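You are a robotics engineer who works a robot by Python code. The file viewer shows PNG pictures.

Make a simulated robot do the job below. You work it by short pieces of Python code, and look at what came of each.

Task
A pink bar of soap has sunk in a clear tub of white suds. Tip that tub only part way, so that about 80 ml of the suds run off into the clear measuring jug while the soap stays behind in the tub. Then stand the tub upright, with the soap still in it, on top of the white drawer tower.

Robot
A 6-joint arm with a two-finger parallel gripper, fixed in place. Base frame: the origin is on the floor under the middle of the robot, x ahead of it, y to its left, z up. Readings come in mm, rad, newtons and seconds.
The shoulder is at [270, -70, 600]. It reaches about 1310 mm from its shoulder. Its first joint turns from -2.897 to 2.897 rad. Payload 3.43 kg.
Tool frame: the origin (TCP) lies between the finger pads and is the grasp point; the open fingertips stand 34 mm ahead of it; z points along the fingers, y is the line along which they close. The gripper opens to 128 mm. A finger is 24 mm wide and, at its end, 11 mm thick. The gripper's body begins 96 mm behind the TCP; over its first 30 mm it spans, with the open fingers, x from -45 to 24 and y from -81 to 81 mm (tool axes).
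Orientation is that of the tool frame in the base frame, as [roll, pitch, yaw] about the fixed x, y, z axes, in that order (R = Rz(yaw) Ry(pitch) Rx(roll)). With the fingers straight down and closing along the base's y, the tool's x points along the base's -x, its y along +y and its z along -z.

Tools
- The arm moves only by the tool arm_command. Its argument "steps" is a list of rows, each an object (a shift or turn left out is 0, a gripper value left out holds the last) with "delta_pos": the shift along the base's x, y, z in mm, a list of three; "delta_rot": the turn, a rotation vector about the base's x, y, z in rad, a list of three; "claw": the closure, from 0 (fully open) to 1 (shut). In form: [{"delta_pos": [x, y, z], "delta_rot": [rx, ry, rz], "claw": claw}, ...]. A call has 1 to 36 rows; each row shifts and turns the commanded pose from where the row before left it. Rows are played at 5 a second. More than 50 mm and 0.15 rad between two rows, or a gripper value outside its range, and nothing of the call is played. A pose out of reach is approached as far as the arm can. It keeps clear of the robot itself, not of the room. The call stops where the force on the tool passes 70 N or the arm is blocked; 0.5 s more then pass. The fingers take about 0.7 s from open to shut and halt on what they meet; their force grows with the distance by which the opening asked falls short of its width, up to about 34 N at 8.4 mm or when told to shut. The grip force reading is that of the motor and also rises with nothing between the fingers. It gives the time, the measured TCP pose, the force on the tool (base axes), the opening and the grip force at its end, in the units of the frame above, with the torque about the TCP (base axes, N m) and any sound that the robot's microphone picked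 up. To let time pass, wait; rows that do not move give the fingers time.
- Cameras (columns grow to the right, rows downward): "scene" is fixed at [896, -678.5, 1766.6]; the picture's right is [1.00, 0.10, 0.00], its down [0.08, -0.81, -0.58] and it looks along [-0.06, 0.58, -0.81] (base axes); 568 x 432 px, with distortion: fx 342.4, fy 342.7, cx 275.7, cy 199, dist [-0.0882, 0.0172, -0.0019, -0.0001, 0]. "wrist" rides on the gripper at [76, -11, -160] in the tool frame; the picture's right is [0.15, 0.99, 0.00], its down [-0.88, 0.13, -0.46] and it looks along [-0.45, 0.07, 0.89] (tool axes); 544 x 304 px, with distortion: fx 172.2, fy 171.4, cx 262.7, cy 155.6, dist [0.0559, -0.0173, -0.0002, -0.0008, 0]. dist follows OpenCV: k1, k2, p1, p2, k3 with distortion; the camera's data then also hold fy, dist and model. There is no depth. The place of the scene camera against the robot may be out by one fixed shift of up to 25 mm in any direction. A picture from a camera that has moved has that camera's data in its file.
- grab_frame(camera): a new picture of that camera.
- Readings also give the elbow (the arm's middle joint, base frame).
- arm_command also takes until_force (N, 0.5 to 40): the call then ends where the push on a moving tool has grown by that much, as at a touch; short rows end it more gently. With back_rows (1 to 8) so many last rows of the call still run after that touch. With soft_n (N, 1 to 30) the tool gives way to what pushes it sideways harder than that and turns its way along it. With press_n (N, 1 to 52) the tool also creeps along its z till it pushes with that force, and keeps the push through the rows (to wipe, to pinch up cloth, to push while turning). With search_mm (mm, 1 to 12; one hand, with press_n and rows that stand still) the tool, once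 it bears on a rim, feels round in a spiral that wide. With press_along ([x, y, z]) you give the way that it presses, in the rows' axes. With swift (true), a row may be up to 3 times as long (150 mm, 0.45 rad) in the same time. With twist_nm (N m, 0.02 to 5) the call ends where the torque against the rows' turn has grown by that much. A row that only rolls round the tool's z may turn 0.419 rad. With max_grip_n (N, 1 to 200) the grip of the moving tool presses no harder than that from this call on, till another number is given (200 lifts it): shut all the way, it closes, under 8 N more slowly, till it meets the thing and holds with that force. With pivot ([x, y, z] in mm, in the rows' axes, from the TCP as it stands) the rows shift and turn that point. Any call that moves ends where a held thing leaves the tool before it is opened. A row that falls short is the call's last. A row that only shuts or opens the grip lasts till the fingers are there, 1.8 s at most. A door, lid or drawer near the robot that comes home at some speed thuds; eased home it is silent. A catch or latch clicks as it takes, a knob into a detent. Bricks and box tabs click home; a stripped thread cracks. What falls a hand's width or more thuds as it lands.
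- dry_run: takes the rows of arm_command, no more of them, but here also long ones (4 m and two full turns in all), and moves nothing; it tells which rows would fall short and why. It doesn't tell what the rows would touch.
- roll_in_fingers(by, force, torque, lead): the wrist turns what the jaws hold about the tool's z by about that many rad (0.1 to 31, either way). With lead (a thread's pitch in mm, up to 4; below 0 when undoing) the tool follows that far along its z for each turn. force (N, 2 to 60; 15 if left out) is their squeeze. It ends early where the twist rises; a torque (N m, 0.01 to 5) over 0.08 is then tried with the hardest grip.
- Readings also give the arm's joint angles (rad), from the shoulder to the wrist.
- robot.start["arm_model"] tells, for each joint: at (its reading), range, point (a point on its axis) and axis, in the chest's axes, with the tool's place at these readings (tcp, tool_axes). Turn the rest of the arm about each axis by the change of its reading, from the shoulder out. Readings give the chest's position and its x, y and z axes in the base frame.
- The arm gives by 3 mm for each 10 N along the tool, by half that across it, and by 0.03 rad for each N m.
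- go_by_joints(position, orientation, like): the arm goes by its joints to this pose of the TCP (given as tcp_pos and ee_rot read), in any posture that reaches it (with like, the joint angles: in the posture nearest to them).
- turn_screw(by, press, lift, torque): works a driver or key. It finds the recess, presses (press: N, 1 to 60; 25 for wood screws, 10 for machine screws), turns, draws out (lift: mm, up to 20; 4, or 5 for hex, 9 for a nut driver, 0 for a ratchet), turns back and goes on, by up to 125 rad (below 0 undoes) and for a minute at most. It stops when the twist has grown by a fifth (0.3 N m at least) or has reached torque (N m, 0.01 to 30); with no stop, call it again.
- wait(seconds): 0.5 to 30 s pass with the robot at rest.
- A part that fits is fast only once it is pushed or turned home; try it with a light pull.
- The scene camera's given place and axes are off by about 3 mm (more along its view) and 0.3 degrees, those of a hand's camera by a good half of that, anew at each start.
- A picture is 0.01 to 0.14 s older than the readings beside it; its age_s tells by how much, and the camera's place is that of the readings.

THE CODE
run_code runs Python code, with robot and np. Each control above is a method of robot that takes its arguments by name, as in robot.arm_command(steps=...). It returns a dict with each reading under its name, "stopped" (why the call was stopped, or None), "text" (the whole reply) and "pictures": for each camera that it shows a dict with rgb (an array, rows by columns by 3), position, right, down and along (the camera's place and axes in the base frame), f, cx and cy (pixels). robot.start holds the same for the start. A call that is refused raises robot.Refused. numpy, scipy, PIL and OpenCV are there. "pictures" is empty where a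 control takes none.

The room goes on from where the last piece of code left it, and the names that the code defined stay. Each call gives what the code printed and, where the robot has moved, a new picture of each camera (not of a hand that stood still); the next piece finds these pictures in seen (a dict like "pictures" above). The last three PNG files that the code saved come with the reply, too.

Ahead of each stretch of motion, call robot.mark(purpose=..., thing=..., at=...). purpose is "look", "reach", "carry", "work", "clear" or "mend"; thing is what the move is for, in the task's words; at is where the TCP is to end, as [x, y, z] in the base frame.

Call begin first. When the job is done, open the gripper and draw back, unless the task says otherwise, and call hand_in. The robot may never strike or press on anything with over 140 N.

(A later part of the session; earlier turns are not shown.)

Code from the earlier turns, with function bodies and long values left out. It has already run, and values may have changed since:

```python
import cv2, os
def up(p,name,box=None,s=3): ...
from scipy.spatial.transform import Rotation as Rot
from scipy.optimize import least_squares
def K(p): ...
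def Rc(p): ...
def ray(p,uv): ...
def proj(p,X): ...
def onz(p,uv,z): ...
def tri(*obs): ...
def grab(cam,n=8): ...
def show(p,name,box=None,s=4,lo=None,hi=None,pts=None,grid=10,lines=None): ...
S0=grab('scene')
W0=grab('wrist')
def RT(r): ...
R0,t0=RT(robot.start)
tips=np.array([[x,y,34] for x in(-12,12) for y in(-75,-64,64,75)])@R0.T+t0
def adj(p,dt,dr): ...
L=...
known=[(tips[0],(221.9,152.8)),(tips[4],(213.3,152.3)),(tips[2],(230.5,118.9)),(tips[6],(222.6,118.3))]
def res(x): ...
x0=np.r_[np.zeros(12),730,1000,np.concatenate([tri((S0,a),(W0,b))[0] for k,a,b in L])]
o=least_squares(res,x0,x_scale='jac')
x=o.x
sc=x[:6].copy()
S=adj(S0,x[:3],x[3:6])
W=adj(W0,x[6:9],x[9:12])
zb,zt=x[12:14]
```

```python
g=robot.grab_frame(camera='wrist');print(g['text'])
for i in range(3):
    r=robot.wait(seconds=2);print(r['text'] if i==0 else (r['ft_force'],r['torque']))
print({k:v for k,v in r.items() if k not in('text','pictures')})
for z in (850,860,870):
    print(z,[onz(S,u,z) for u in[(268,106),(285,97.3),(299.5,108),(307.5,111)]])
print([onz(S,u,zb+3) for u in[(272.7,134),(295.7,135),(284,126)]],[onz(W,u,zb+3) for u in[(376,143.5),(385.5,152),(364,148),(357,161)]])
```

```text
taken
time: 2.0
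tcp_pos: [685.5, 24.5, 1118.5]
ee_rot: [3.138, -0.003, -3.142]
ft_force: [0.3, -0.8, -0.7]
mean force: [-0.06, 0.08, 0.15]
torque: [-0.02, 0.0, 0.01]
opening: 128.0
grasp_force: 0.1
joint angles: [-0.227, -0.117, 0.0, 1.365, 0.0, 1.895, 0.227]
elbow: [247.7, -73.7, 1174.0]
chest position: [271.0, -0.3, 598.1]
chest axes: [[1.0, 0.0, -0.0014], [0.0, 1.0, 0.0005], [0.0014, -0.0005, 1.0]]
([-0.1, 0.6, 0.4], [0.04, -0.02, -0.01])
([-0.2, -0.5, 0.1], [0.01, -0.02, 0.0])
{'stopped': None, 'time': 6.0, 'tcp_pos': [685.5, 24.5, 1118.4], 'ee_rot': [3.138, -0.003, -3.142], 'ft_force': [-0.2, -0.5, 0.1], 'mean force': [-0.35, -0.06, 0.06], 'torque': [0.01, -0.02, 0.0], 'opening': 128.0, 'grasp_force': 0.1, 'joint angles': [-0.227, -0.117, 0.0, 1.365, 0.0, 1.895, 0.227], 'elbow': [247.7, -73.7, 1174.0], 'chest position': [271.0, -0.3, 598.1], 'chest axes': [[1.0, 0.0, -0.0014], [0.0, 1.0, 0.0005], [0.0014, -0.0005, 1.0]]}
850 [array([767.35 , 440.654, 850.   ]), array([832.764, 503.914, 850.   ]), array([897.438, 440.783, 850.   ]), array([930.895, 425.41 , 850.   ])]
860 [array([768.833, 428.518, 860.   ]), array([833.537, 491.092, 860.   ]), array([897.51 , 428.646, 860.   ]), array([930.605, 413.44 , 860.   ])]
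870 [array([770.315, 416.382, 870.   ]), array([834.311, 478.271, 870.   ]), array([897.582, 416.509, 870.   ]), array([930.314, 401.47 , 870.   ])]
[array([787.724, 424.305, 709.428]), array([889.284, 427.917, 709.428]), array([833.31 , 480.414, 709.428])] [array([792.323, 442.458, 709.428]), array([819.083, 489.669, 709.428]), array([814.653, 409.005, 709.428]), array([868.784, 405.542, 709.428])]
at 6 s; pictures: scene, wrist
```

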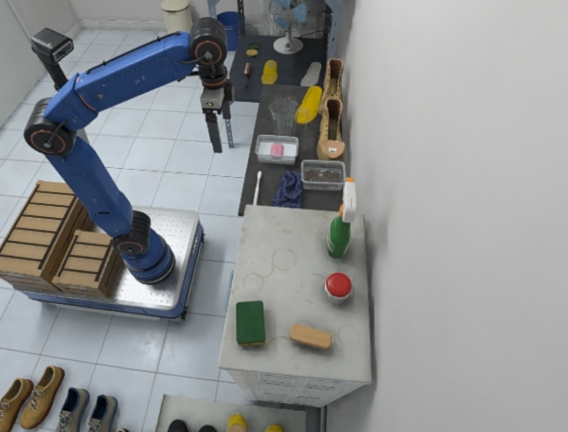

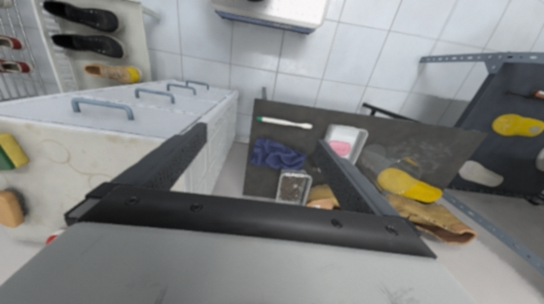

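```python
AM=robot.start['arm_model'];CP=np.array(robot.start['chest position']);CA=np.array(robot.start['chest axes']).T
def fk(q):
    M=np.eye(3);t=np.zeros(3);pts=[]
    for i in range(7):
        a=np.array(AM['axis'][i]);p=np.array(AM['point'][i]);pts.append(CP+CA@(M@p+t))
        Ri=Rot.from_rotvec(a*(q[i]-AM['at'][i])).as_matrix()
        t=t+M@(p-Ri@p);M=M@Ri
    return CA@M@np.array(AM['tool_axes']).T,CP+CA@(M@np.array(AM['tcp'])+t),np.array(pts)
def ik(R,t,q0):
    def f(q):
        Rq,tq,_=fk(np.insert(q,2,0));return np.r_[tq-t,300*Rot.from_matrix(Rq@R.T).as_rotvec()]
    o=least_squares(f,np.delete(q0,2));return np.insert(o.x,2,0),o.cost
def rv(v): return Rot.from_rotvec(v).as_matrix()
Rdown=np.diag([-1.,1,-1])
def Rp(deg,yaw=0): return rv([0,0,np.radians(yaw)])@rv([0,-np.radians(90-deg),0])@Rdown
def tilt(th,az): 
    a=np.radians(az);return rv(np.radians(th)*np.array([-np.sin(a),np.cos(a),0]))
for pitch in(30,40,50):
    print(pitch);q=np.array(r['joint angles']);Rg=Rp(pitch);g=np.array([790,308,755.]);lip=np.array([897,361,764.])-g
    seq=[('look',Rp(pitch+15),np.array([690,280,930])),('pre',Rg,g-130*Rg[:,2]),('grasp',Rg,g),('lift',Rg,g+[-20,0,190])]
    for th in(0,20,40,50): seq.append(('pour%d'%th,tilt(th,45)@Rg,np.array([835,437,925])-tilt(th,45)@lip))
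    seq+=[('mid',Rg,np.array([770,100,1060])),('mid',Rg,np.array([800,-70,1060])),('place',Rg,np.array([850,-240,1010]))]
    for n,R,t in seq:
        q,c=ik(R,t,q);print(' ',n,t,q,round(c,2),fk(q)[2][5])
```

```text
30
  look [690 280 930] [-0.965 -0.183  0.     1.975 -0.768  0.991  1.283] 0.0 [ 512.488  280.058 1107.456]
  pre [677.417 308.    820.   ] [-1.106 -0.096  0.     2.243 -1.309  0.929  1.933] 0.0 [460.014 308.019 945.449]
  grasp [790. 308. 755.] [-0.896  0.074  0.     2.214 -1.539  0.743  2.087] 0.0 [572.597 308.009 880.448]
  lift [770. 308. 945.] [-0.929 -0.09   0.     1.965 -1.137  0.871  1.537] 0.0 [ 552.602  308.045 1070.457]
  pour0 [728. 384. 916.] [-1.084 -0.005  0.     1.938 -1.17   0.981  1.677] 0.0 [ 510.6    384.036 1041.453]
  pour20 [730.648 386.648 955.238] [-1.055  0.061  0.     1.689 -0.838  1.22   1.154] 0.0 [ 550.156  423.61  1125.702]
  pour40 [742.626 398.626 990.829] [-1.021  0.2    0.     1.393 -0.681  1.553  0.778] 0.0 [ 607.706  481.158 1185.729]
  pour50 [ 751.702  407.702 1005.883] [-1.005  0.292  0.     1.229 -0.653  1.734  0.616] 0.0 [ 641.12   514.57  1204.257]
  mid [ 770  100 1060] [-0.542 -0.358  0.     1.951 -0.746  0.718  0.9  ] 0.0 [ 552.618  100.072 1185.485]
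  mid [ 800  -70 1060] [-0.    -0.389  0.     1.972 -0.     0.512  0.001] 0.0 [ 582.647  -69.931 1185.536]
  place [ 850 -240 1010] [ 0.438 -0.233  0.     1.96   0.78   0.55  -0.93 ] 0.0 [ 632.664 -239.982 1135.565]
40
  look [690 280 930] [-0.904 -0.153  0.     1.89  -0.541  1.063  1.089] 0.0 [ 546.008  280.066 1135.591]
  pre [690.414 308.    838.562] [-1.028 -0.107  0.     2.132 -1.019  0.879  1.62 ] 0.0 [498.103 308.04  999.862]
  grasp [790. 308. 755.] [-0.857  0.062  0.     2.141 -1.204  0.669  1.754] 0.0 [597.686 308.031 916.297]
  lift [770. 308. 945.] [-0.888 -0.074  0.     1.875 -0.856  0.906  1.287] 0.0 [ 577.697  308.058 1106.31 ]
  pour0 [728. 384. 916.] [-1.042  0.001  0.     1.856 -0.916  0.985  1.457] 0.0 [ 535.692  384.049 1077.304]
  pour20 [730.648 386.648 955.238] [-1.013  0.1    0.     1.586 -0.659  1.319  1.028] 0.0 [ 583.165  431.527 1153.318]
  pour40 [742.626 398.626 990.829] [-0.983  0.264  0.     1.274 -0.566  1.704  0.721] 0.0 [ 646.158  494.515 1201.78 ]
  pour50 [ 751.702  407.702 1005.883] [-0.97   0.366  0.     1.101 -0.565  1.903  0.578] 0.0 [ 681.149  529.502 1213.701]
  mid [ 770  100 1060] [-0.505 -0.314  0.     1.847 -0.507  0.869  0.686] 0.0 [ 577.72   100.076 1221.337]
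  mid [ 800  -70 1060] [-0.    -0.338  0.     1.864 -0.     0.743  0.   ] 0.0 [ 607.749  -69.931 1221.371]
  place [ 850 -240 1010] [ 0.413 -0.194  0.     1.854  0.489  0.714 -0.657] 0.0 [ 657.767 -239.964 1171.394]
50
  look [690 280 930] [-0.84  -0.112  0.     1.807 -0.349  1.167  0.933] 0.0 [ 583.904  280.071 1157.475]
  pre [706.438 308.    854.586] [-0.942 -0.088  0.     2.013 -0.724  0.902  1.313] 0.0 [ 545.066  308.057 1046.837]
  grasp [790. 308. 755.] [-0.812  0.068  0.     2.061 -0.843  0.674  1.4  ] 0.0 [628.625 308.052 947.249]
  lift [770. 308. 945.] [-0.841 -0.045  0.     1.782 -0.61   0.989  1.075] 0.0 [ 608.638  308.067 1137.259]
  pour0 [728. 384. 916.] [-0.993  0.021  0.     1.77  -0.676  1.035  1.254] 0.0 [ 566.631  384.059 1108.253]
  pour20 [730.648 386.648 955.238] [-0.967  0.146  0.     1.485 -0.502  1.438  0.93 ] 0.0 [ 620.654  438.081 1174.914]
  pour40 [742.626 398.626 990.829] [-0.943  0.331  0.     1.158 -0.461  1.86   0.685] 0.0 [ 687.54   504.959 1211.419]
  pour50 [ 751.702  407.702 1005.883] [-0.933  0.442  0.     0.975 -0.482  2.074  0.558] 0.0 [ 723.321  540.734 1216.829]
  mid [ 770  100 1060] [-0.466 -0.259  0.     1.741 -0.341  1.042  0.545] 0.0 [ 608.664  100.077 1252.281]
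  mid [ 800  -70 1060] [-0.    -0.276  0.     1.755 -0.     0.965  0.   ] 0.0 [ 638.691  -69.931 1252.304]
  place [ 850 -240 1010] [ 0.386 -0.143  0.     1.745  0.313  0.903 -0.499] 0.0 [ 688.71  -239.955 1202.319]
at 6 s; pictures: none, as the robot has not moved
```

```python
from scipy.interpolate import PchipInterpolator
cmdR,cmdt=Rdown.copy(),np.array(r['tcp_pos'],float)
cmdR=RT(r)[0]
def rows_from(poses,claw=None):
    R,t=cmdR,cmdt;rows=[]
    for R2,t2 in poses:
        d={'delta_pos':(t2-t).tolist(),'delta_rot':Rot.from_matrix(R2@R.T).as_rotvec().tolist()}
        if claw is not None:d['claw']=claw
        rows.append(d);R,t=R2,t2
    return rows
def path(wps,n):
    Rs=[cmdR]+[w[0] for w in wps];ts=np.array([cmdt]+[np.array(w[1],float) for w in wps])
    v=np.array([Rot.from_matrix(R@cmdR.T).as_rotvec() for R in Rs])
    s=np.r_[0,np.cumsum(np.hypot(np.linalg.norm(np.diff(ts,axis=0),axis=1),200*np.linalg.norm(np.diff(v,axis=0),axis=1)))];s/=s[-1]
    f=PchipInterpolator(s,np.c_[ts,v]);u=np.arange(1,n+1)/n;u=.5-.5*np.cos(np.pi*u)
    return [(rv(y[3:])@cmdR,y[:3]) for y in f(u)]
log=[]
def play(poses,claw=None,**k):
    global cmdR,cmdt,r
    r=robot.arm_command(steps=rows_from(poses,claw),**k);log.append(r)
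    cmdR,cmdt=poses[-1]
    Rm,tm=RT(r)
    print('stopped',r['stopped'],'tcp',tm,'err',tm-cmdt,Rot.from_matrix(Rm@cmdR.T).as_rotvec(),'F',r['ft_force'],'T',r['torque'],'open',r['opening'],r['grasp_force'],r.get('sound'))
    if r['stopped']: cmdR,cmdt=Rm,tm
    return r
robot.mark(purpose='reach',thing='clear tub of white suds',at=[672,280,935])
play(path([(Rp(50),[672,280,935])],12))
W1=grab('wrist',12);S1=grab('scene',4);r1=r
show(W1,'a.png',(170,60,450,230),6)
```

```text
stopped None tcp [672.8 280.2 935.5] err [0.8 0.2 0.5] [-0.003  0.    -0.002] F [-0.4, -1.1, -0.7] T [0.0, 0.0, -0.01] open 128.0 0.1 None
at 9 s; pictures: scene, wrist, a.png
```

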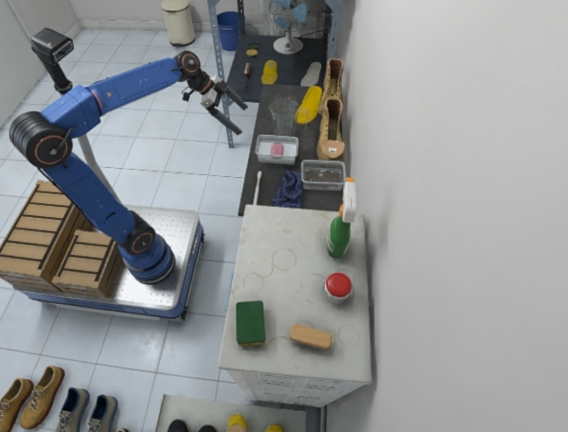

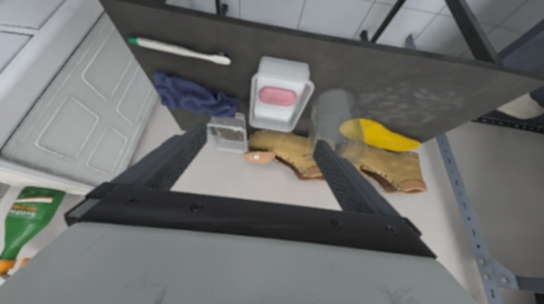

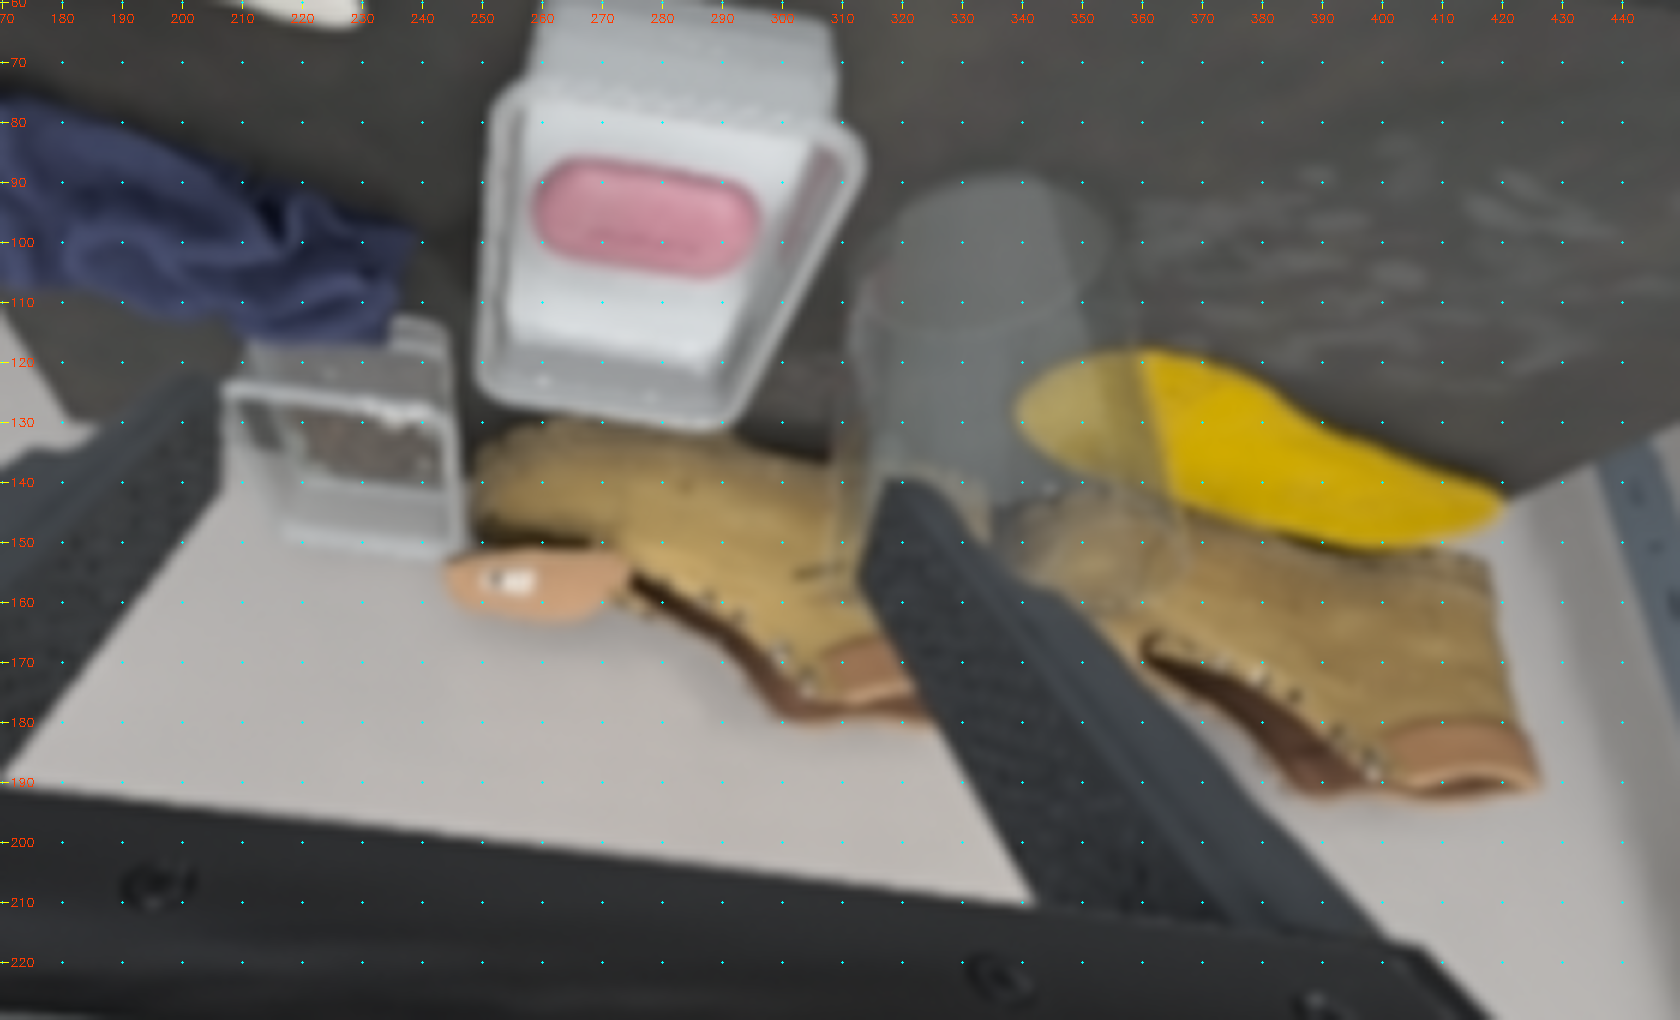

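```python
def rrect(cx,cy,z,a,b,rad,yaw=0,n=8,m=10):
    pts=[];cs=[(1,1),(-1,1),(-1,-1),(1,-1)]
    for i,(sx,sy) in enumerate(cs):
        for t in np.linspace(i*np.pi/2,(i+1)*np.pi/2,n): pts.append([sx*(a-rad)+rad*np.cos(t),sy*(b-rad)+rad*np.sin(t)])
        s2=cs[(i+1)%4];e=np.array([s2[0]*(a-rad)+rad*np.cos(t),s2[1]*(b-rad)+rad*np.sin(t)]);p0=np.array(pts[-1])
        for u in np.arange(1,m)/m: pts.append(p0+(e-p0)*u)
    pts=np.array(pts)@rv([0,0,yaw])[:2,:2].T+[cx,cy]
    return np.c_[pts,np.full(len(pts),z)]
def circ(cx,cy,z,rad,n=48):
    t=np.arange(n)*2*np.pi/n;return np.c_[cx+rad*np.cos(t),cy+rad*np.sin(t),np.full(n,z)]
M=np.r_[rrect(817,308,763,85.5,58,14),rrect(817,308,706,75.5,48.5,10),circ(838,440,707,50),circ(840,440,855,57)]
show(W1,'a.png',(235,45,385,180),10,pts=M)
show(W1,'b.png',(295,75,385,180),13,50,170)
R1,t1=RT(r1);tp=np.array([[x,y,34] for x in(-12,12) for y in(-75,-64,64,75)]);tips1=tp@R1.T+t1
show(adj(S1,sc[:3],sc[3:]),'c.png',(205,75,315,170),12,pts=np.r_[tips1,M])
```

```text
at 9 s; pictures: a.png, b.png, c.png
```

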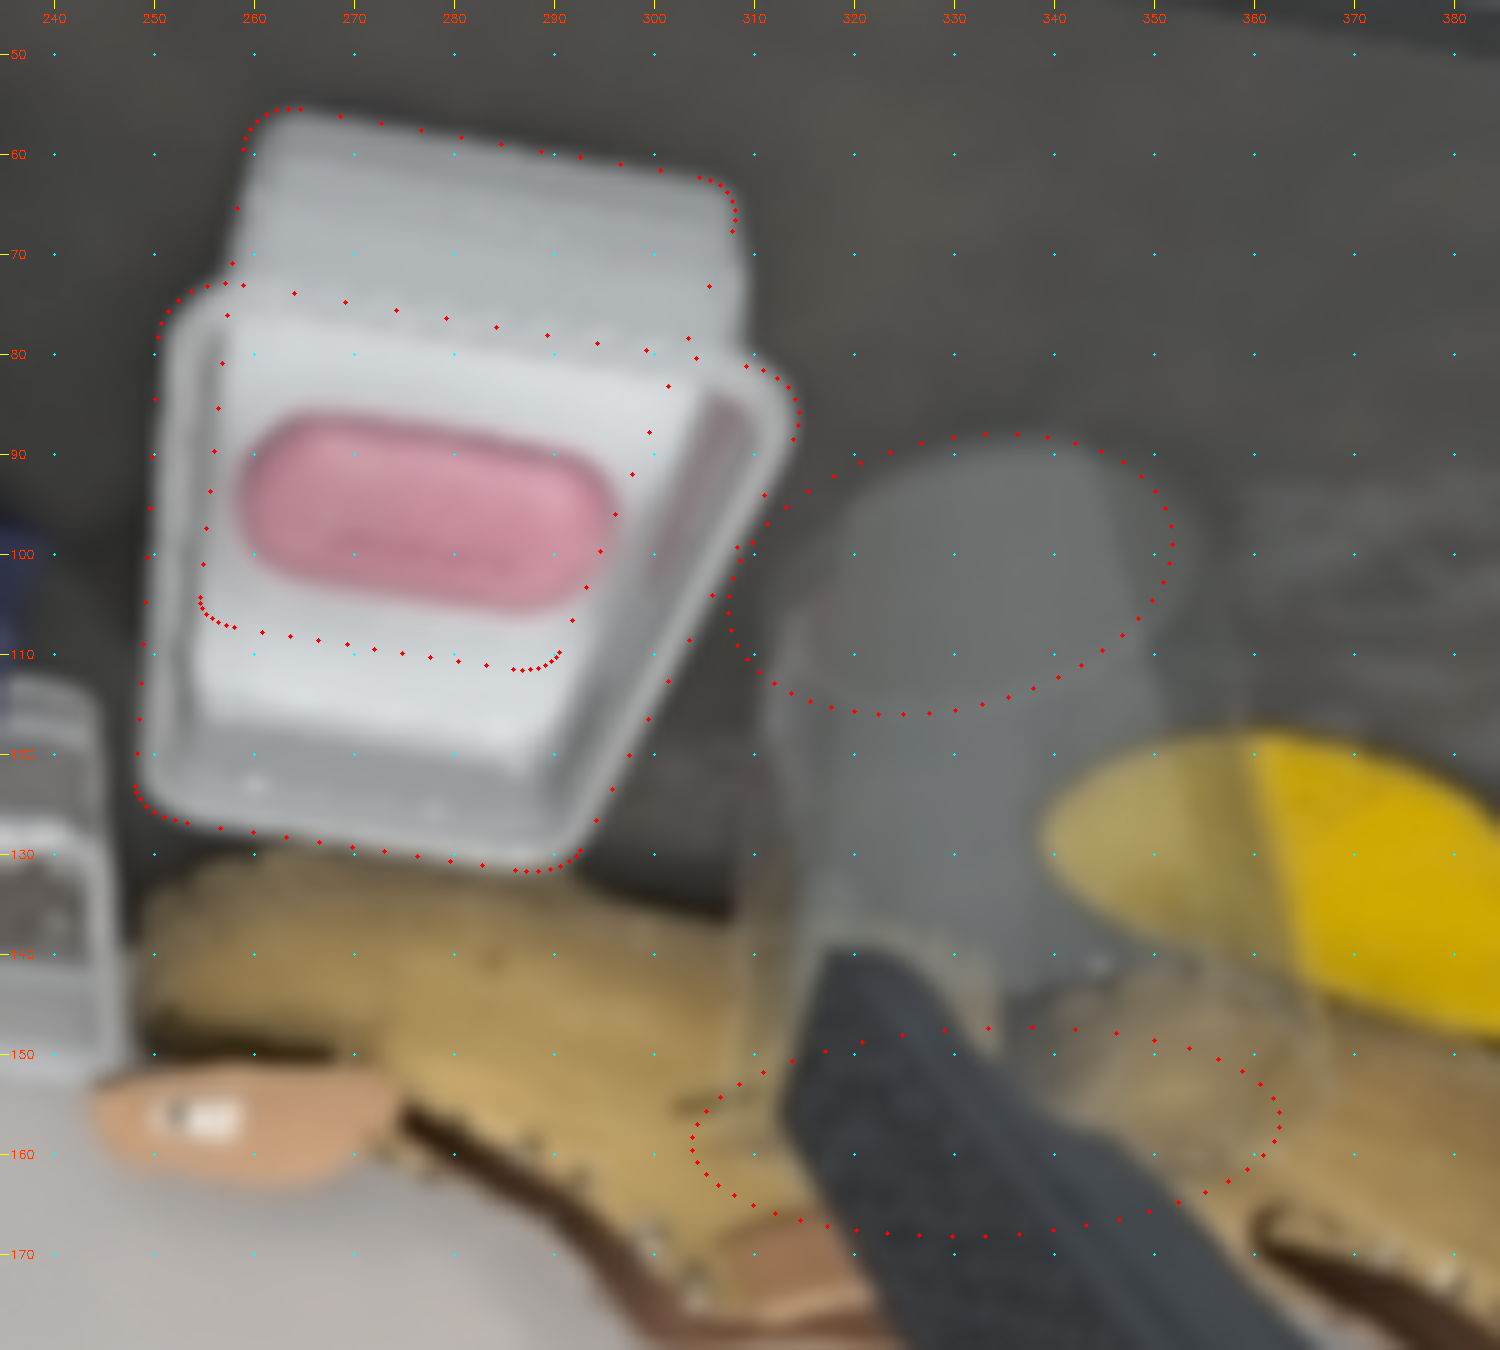

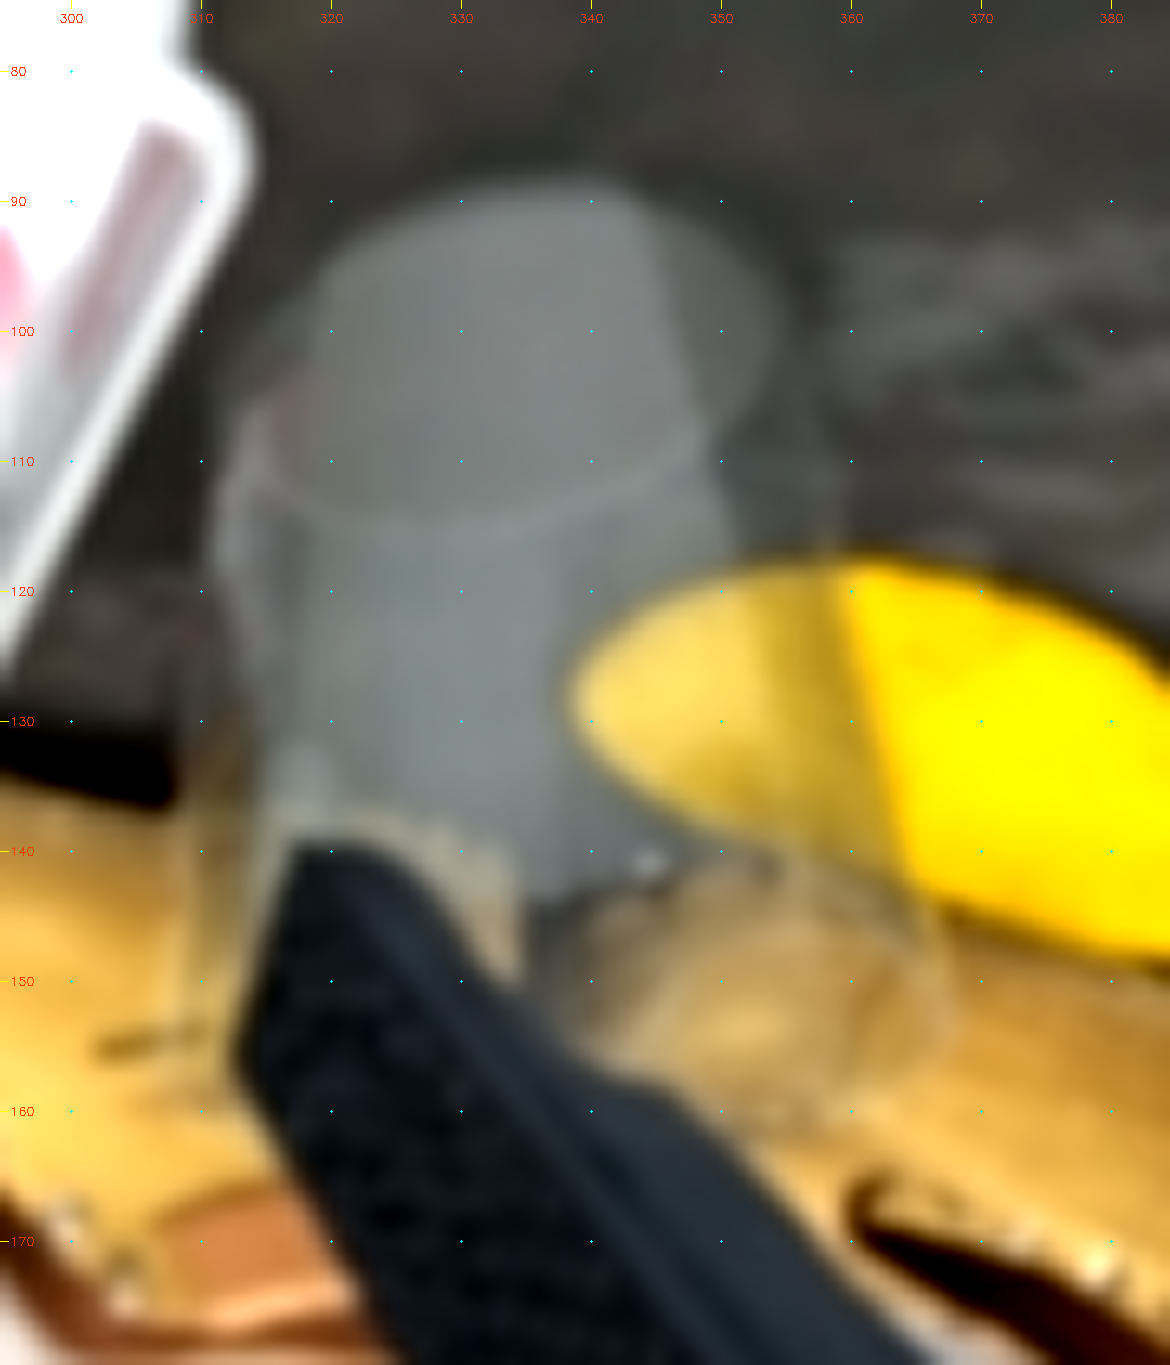

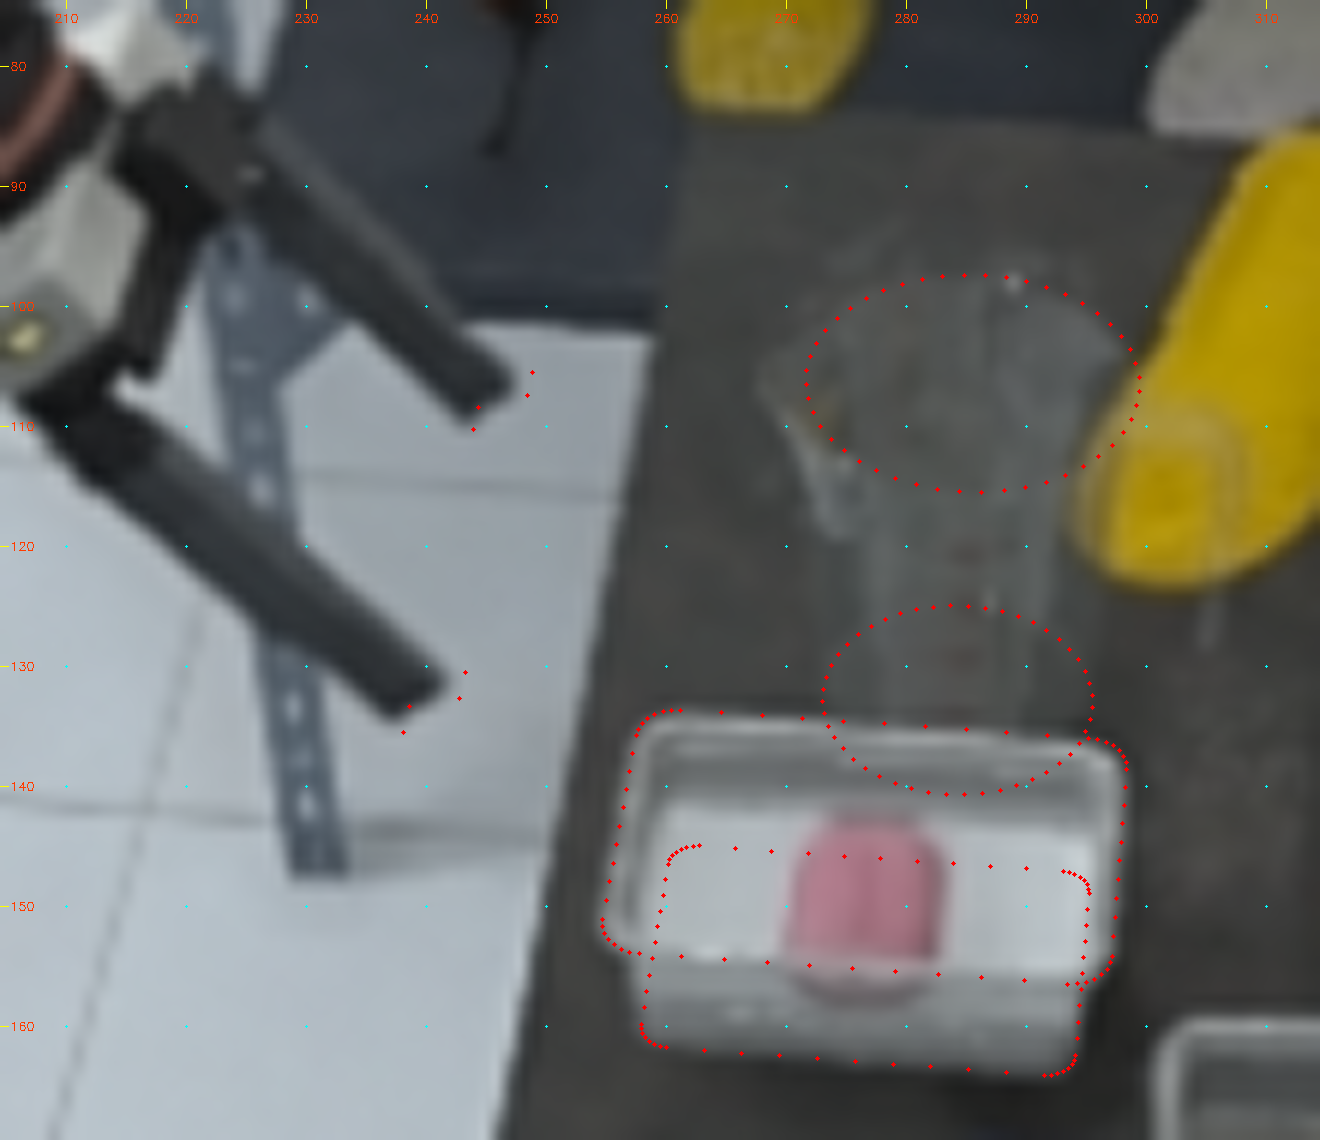

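```python
Rg=Rp(30);G=np.array([815,308,757.])
pre=G-115*Rg[:,2];print(pre)
robot.mark(purpose='reach',thing='clear tub of white suds',at=pre.tolist())
play(path([(Rg,pre)],8))
W2=grab('wrist',12);S2=grab('scene',4);r2=r
M=np.r_[rrect(817,308,763,85,57,14),rrect(817,308,706,75.5,48.5,10),circ(838,449,707,50),circ(838,449,848,57)]
show(W2,'a.png',(200,40,420,210),7,pts=M)
show(W2,'b.png',(200,40,420,210),7,40,210)
```

```text
[715.407 308.    814.5  ]
stopped None tcp [715.2 310.5 816.6] err [-0.207  2.5    2.1  ] [-0.    -0.003 -0.005] F [0.4, -0.2, -0.3] T [-0.04, 0.04, -0.02] open 128.0 0.1 None
at 11 s; pictures: scene, wrist, a.png, b.png
```

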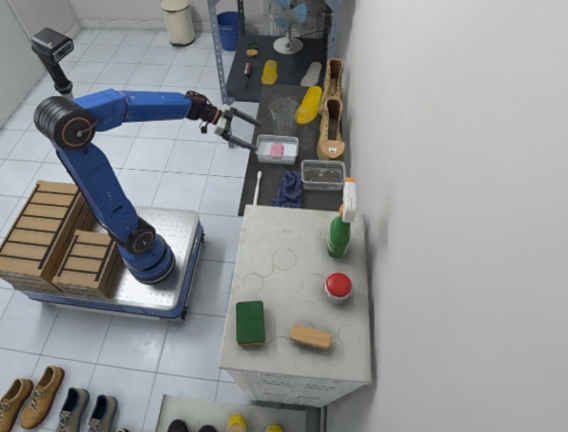

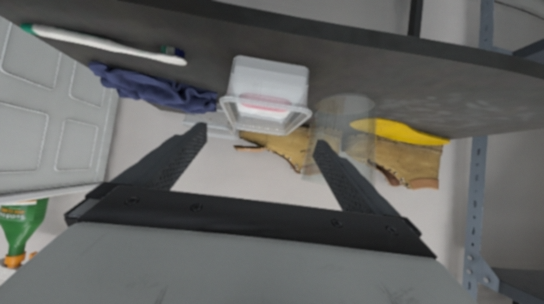

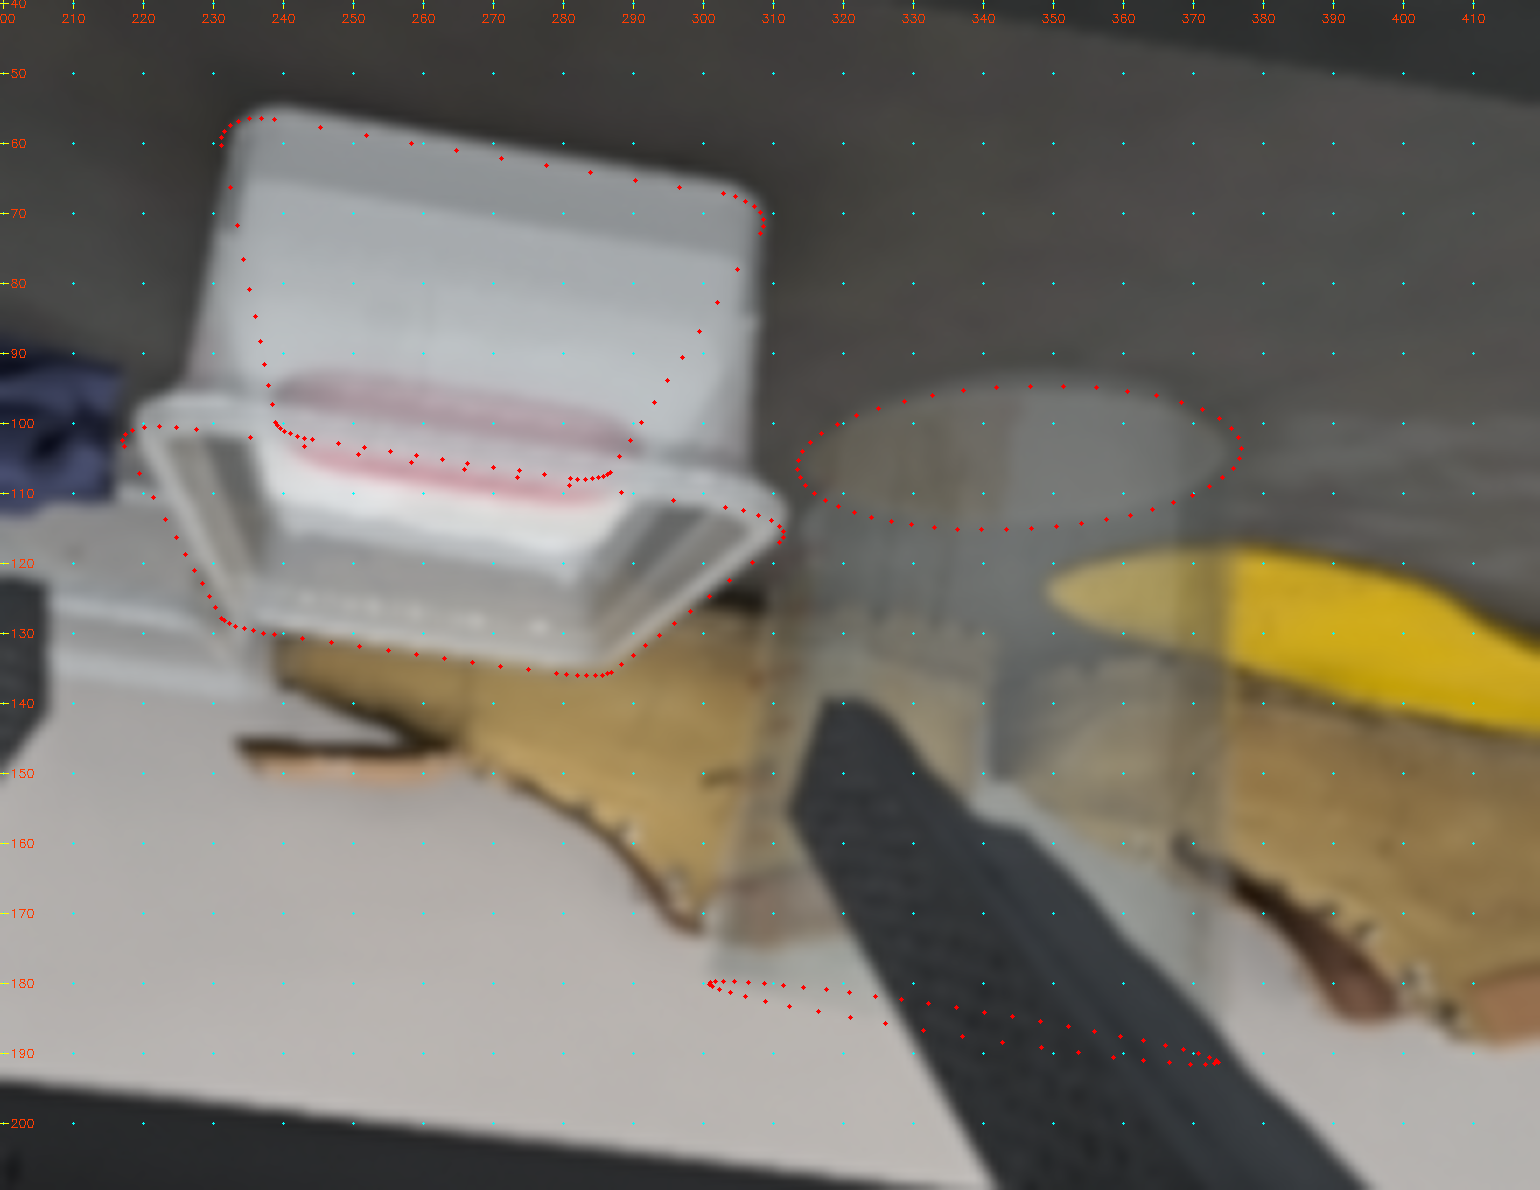

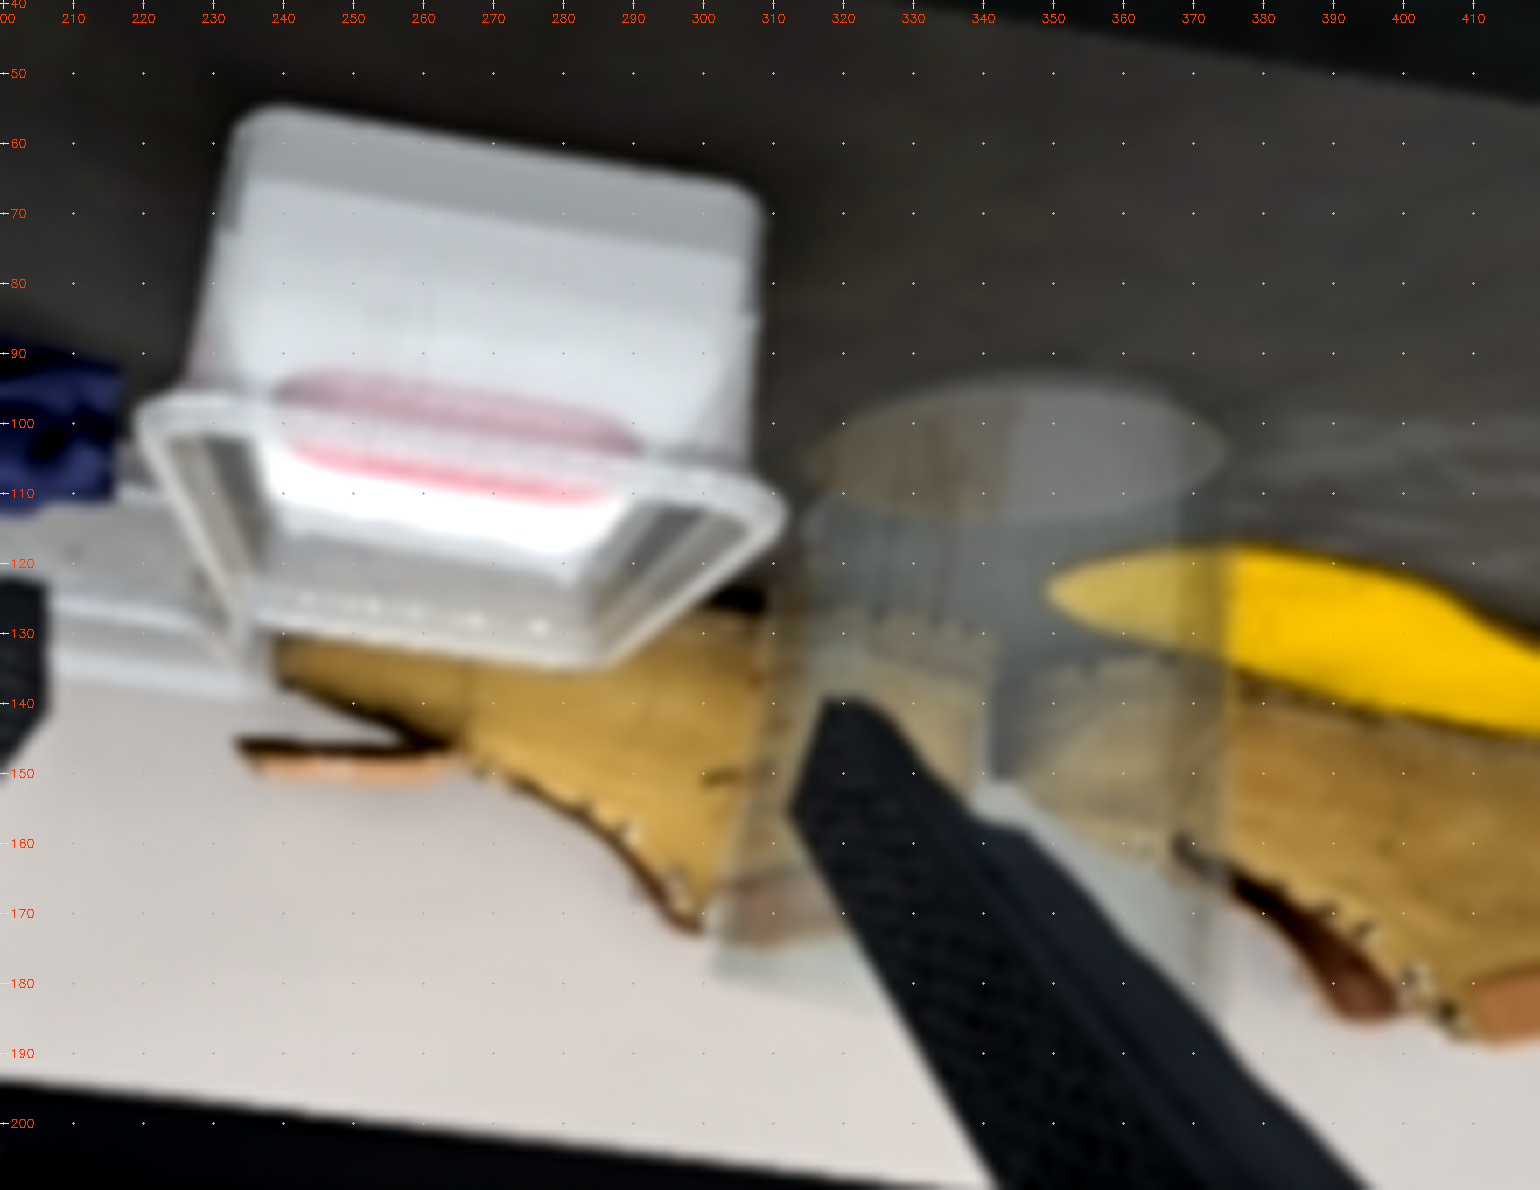

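```python
def dcurve(p,C,uvs):
    c=proj(p,C);a=c;b=np.roll(c,-1,0);out=[]
    for u in np.array(uvs,float):
        t=np.clip(((u-a)*(b-a)).sum(1)/(((b-a)**2).sum(1)+1e-12),0,1);d=np.linalg.norm(a+t[:,None]*(b-a)-u,axis=1).min()
        out.append(d*(-1 if cv2.pointPolygonTest(c.astype(np.float32),tuple(u),False)>0 else 1))
    return np.array(out)
def models(x):
    cx,cy,yaw,zb,h,a,b,a0,b0,lv,jx,jy,jr0,jr1,jh=x[:15]
    f=lv/h
    return dict(rim=rrect(cx,cy,zb+h-1,a,b,13,yaw),bot=rrect(cx,cy,zb+.5,a0,b0,9,yaw),liq=rrect(cx,cy,zb+lv,a0+4*f-1,b0+4*f-1,8,yaw),j0=circ(jx,jy,zb+2,jr0),j1=circ(jx,jy,zb+jh,jr1))
OB=[('W2','rim',[(218.8,99.5),(311.8,113.5),(225,114.5),(230,124.5),(300,124.3),(292,130.5),(250,131.2),(270,133.8),(282,135),(230,98.7),(298,109.3)]),
('W2','bot',[(240,54.5),(270,59.7),(300,65.3),(232.7,58),(309,70)]),
('W1','rim',[(250.8,80),(249.4,100),(248.5,121),(314.2,86.5),(307.5,100),(297.5,120),(260,127.5),(280,130.7),(256,73.3),(310,81)]),
('W1','bot',[(265,55.4),(300,61.3),(259.3,59),(308.3,66)]),
('W2','liq',[(240,65.3),(300,75.7),(244,114.5),(278,119)]),('W1','liq',[(258,117.8),(284,121.3)]),
('S','rim',[(265,134),(290,135.6),(256,144),(297.8,147)]),('S','bot',[(265,162.2),(288,164)]),('S','liq',[(265,141.7),(290,143.3)]),
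('W2','j0',[(314.3,106),(330,96.3),(350,93.7),(365,96.7),(375,104),(360,112),(340,114.3),(320,110.7)]),
('W1','j0',[(312,103),(320,95),(330,89.7),(340,89),(350,93),(355,100),(349,109),(340,113.5),(328,115.5),(316,112.7)]),
('W2','j1',[(300.6,178.8),(312,180.8),(322,182.3)]),('W1','j1',[(368,152.5),(360,160.7),(352,163.6),(306.5,155),(360,144)]),
('S','j1',[(285,97.3),(276,99.7),(297.5,103.5)]),('S','j0',[(272.8,132),(295.7,133)]),
('W0','j0',[(376,143.5),(385.5,152),(364,148)]),('W0','j1',[(420,177),(410,187.5),(402,192)])]
def res2(x):
    m=models(x);cams={'S':adj(S0,x[15:18],x[18:21])}
    for n,w,rr in(('W0',W0,robot.start),('W1',W1,r1),('W2',W2,r2)):
        R=RT(rr)[0];cams[n]=adj(w,R@x[21:24],R@x[24:27])
    o=[dcurve(cams[c],m[k],u)/(1. if k[0]=='j' else .5) for c,k,u in OB]
    o+=[x[15:18]/12,x[18:21]/.004,x[21:24]/1.5,x[24:27]/.003]
    for X,a in known: o.append((proj(cams['S'],X)[0]-a)/1)
    return np.concatenate(o)
o=least_squares(res2,np.r_[817,308,0,705,57,85,57,75,48,15,838,449,49,57,142,sc,np.zeros(6)],x_scale='jac',loss='soft_l1');X2=o.x
sd=np.sqrt(np.diag(np.linalg.inv(o.jac.T@o.jac)))
for n,a,b in zip('cx,cy,yaw,zb,h,a,b,a0,b0,lv,jx,jy,jr0,jr1,jh'.split(','),X2,sd):print(n,round(a,3),round(b,3))
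print(o.cost,X2[15:])
```

```text
cx 822.351 2.559
cy 308.56 1.706
yaw -0.003 0.007
zb 704.499 1.821
h 53.884 1.229
a 86.5 1.874
b 58.187 0.529
a0 86.644 2.408
b0 47.219 0.672
lv 16.205 2.446
jx 833.838 2.32
jy 447.03 2.231
jr0 47.299 0.817
jr1 59.587 1.237
jh 141.258 1.462
43.12105236715037 [ 9.419 -0.318  9.834 -0.003 -0.003 -0.004 -0.263  0.422 -0.336  0.001
  0.008  0.001]
at 11 s; pictures: none, as the robot has not moved
```

```python
xi=np.r_[817,308,0,705,57,85,57,75,48,15,838,449,49,57,142,sc,np.zeros(6)]
scl=np.r_[1,1,.01,np.ones(12),1,1,1,.003,.003,.003,1,1,1,.003,.003,.003]
def jac(f,y,e=.05): return np.array([(f(y+e*v)-f(y-e*v))/(2*e) for v in np.eye(len(y))]).T
ff=lambda y:res2(xi+y*scl)
o=least_squares(ff,np.zeros(27),jac=lambda y:jac(ff,y),max_nfev=30);X2=xi+o.x*scl
sd=np.sqrt(np.diag(np.linalg.inv(o.jac.T@o.jac)))*scl
for n,a,b in zip('cx,cy,yaw,zb,h,a,b,a0,b0,lv,jx,jy,jr0,jr1,jh'.split(','),X2,sd):print(n,round(a,3),round(b,3))
print(o.cost,X2[15:]);i=0
for c,k,u in OB: print(c,k,o.fun[i:i+len(u)].round(1));i+=len(u)
```

```text
cx 822.435 1.328
cy 308.795 1.519
yaw -0.005 0.005
zb 704.507 1.244
h 52.793 0.621
a 86.869 0.814
b 58.226 0.417
a0 87.72 0.85
b0 47.168 0.425
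lv 14.481 0.522
jx 833.536 1.554
jy 447.002 1.91
jr0 47.456 0.688
jr1 59.693 1.046
jh 140.822 1.086
69.76631465674124 [ 9.578  0.178  9.968 -0.003 -0.004 -0.004  0.177  0.448 -0.171  0.001
  0.009  0.003]
W2 rim [-1.6 -1.1  0.3  0.4  0.5 -0.1  0.5  0.3 -0.4 -0.8 -1.8]
W2 bot [ 0.3  0.1 -1.3 -0.9 -1.3]
W1 rim [ 0.2  0.6 -0.1  0.8 -0.1  0.4 -2.3 -1.7  1.6  2.9]
W1 bot [-2.8 -2.7  1.3  0. ]
W2 liq [3.1 1.6 3.  2.3]
W1 liq [1.6 0.9]
S rim [ 0.5  1.   1.4 -2. ]
S bot [1.9 1.8]
S liq [1.4 2. ]
W2 j0 [ 0.   0.9  1.6  0.3  0.  -1.1 -1.  -1.3]
W1 j0 [-0.1 -0.6  0.5  0.3 -0.5  1.   0.4 -0.2 -0.6 -0.6]
W2 j1 [ 0.9 -0.3 -0.6]
W1 j1 [-0.9 -0.1  0.1 -0.   0.5]
S j1 [-0.1 -1.1  0.3]
S j0 [-0.4  2.3]
W0 j0 [-0.9 -0.3 -1. ]
W0 j1 [-0.1  0.5  1.3]
at 11 s; pictures: none, as the robot has not moved
```

```python
G=np.array([815,307.5,754.])
robot.mark(purpose='reach',thing='clear tub of white suds',at=G.tolist())
play(path([(Rg,G)],10))
W3=grab('wrist',12);S3=grab('scene',4);r3=r
show(W3,'a.png',(130,30,420,230),5)
show(S3,'b.png',(215,85,325,175),10)
```

```text
stopped None tcp [815.3 309.9 755.7] err [0.3 2.4 1.7] [ 0.001  0.001 -0.002] F [0.6, -0.7, -0.8] T [0.01, 0.0, -0.03] open 128.0 0.0 None
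at 14 s; pictures: scene, wrist, a.png, b.png
```

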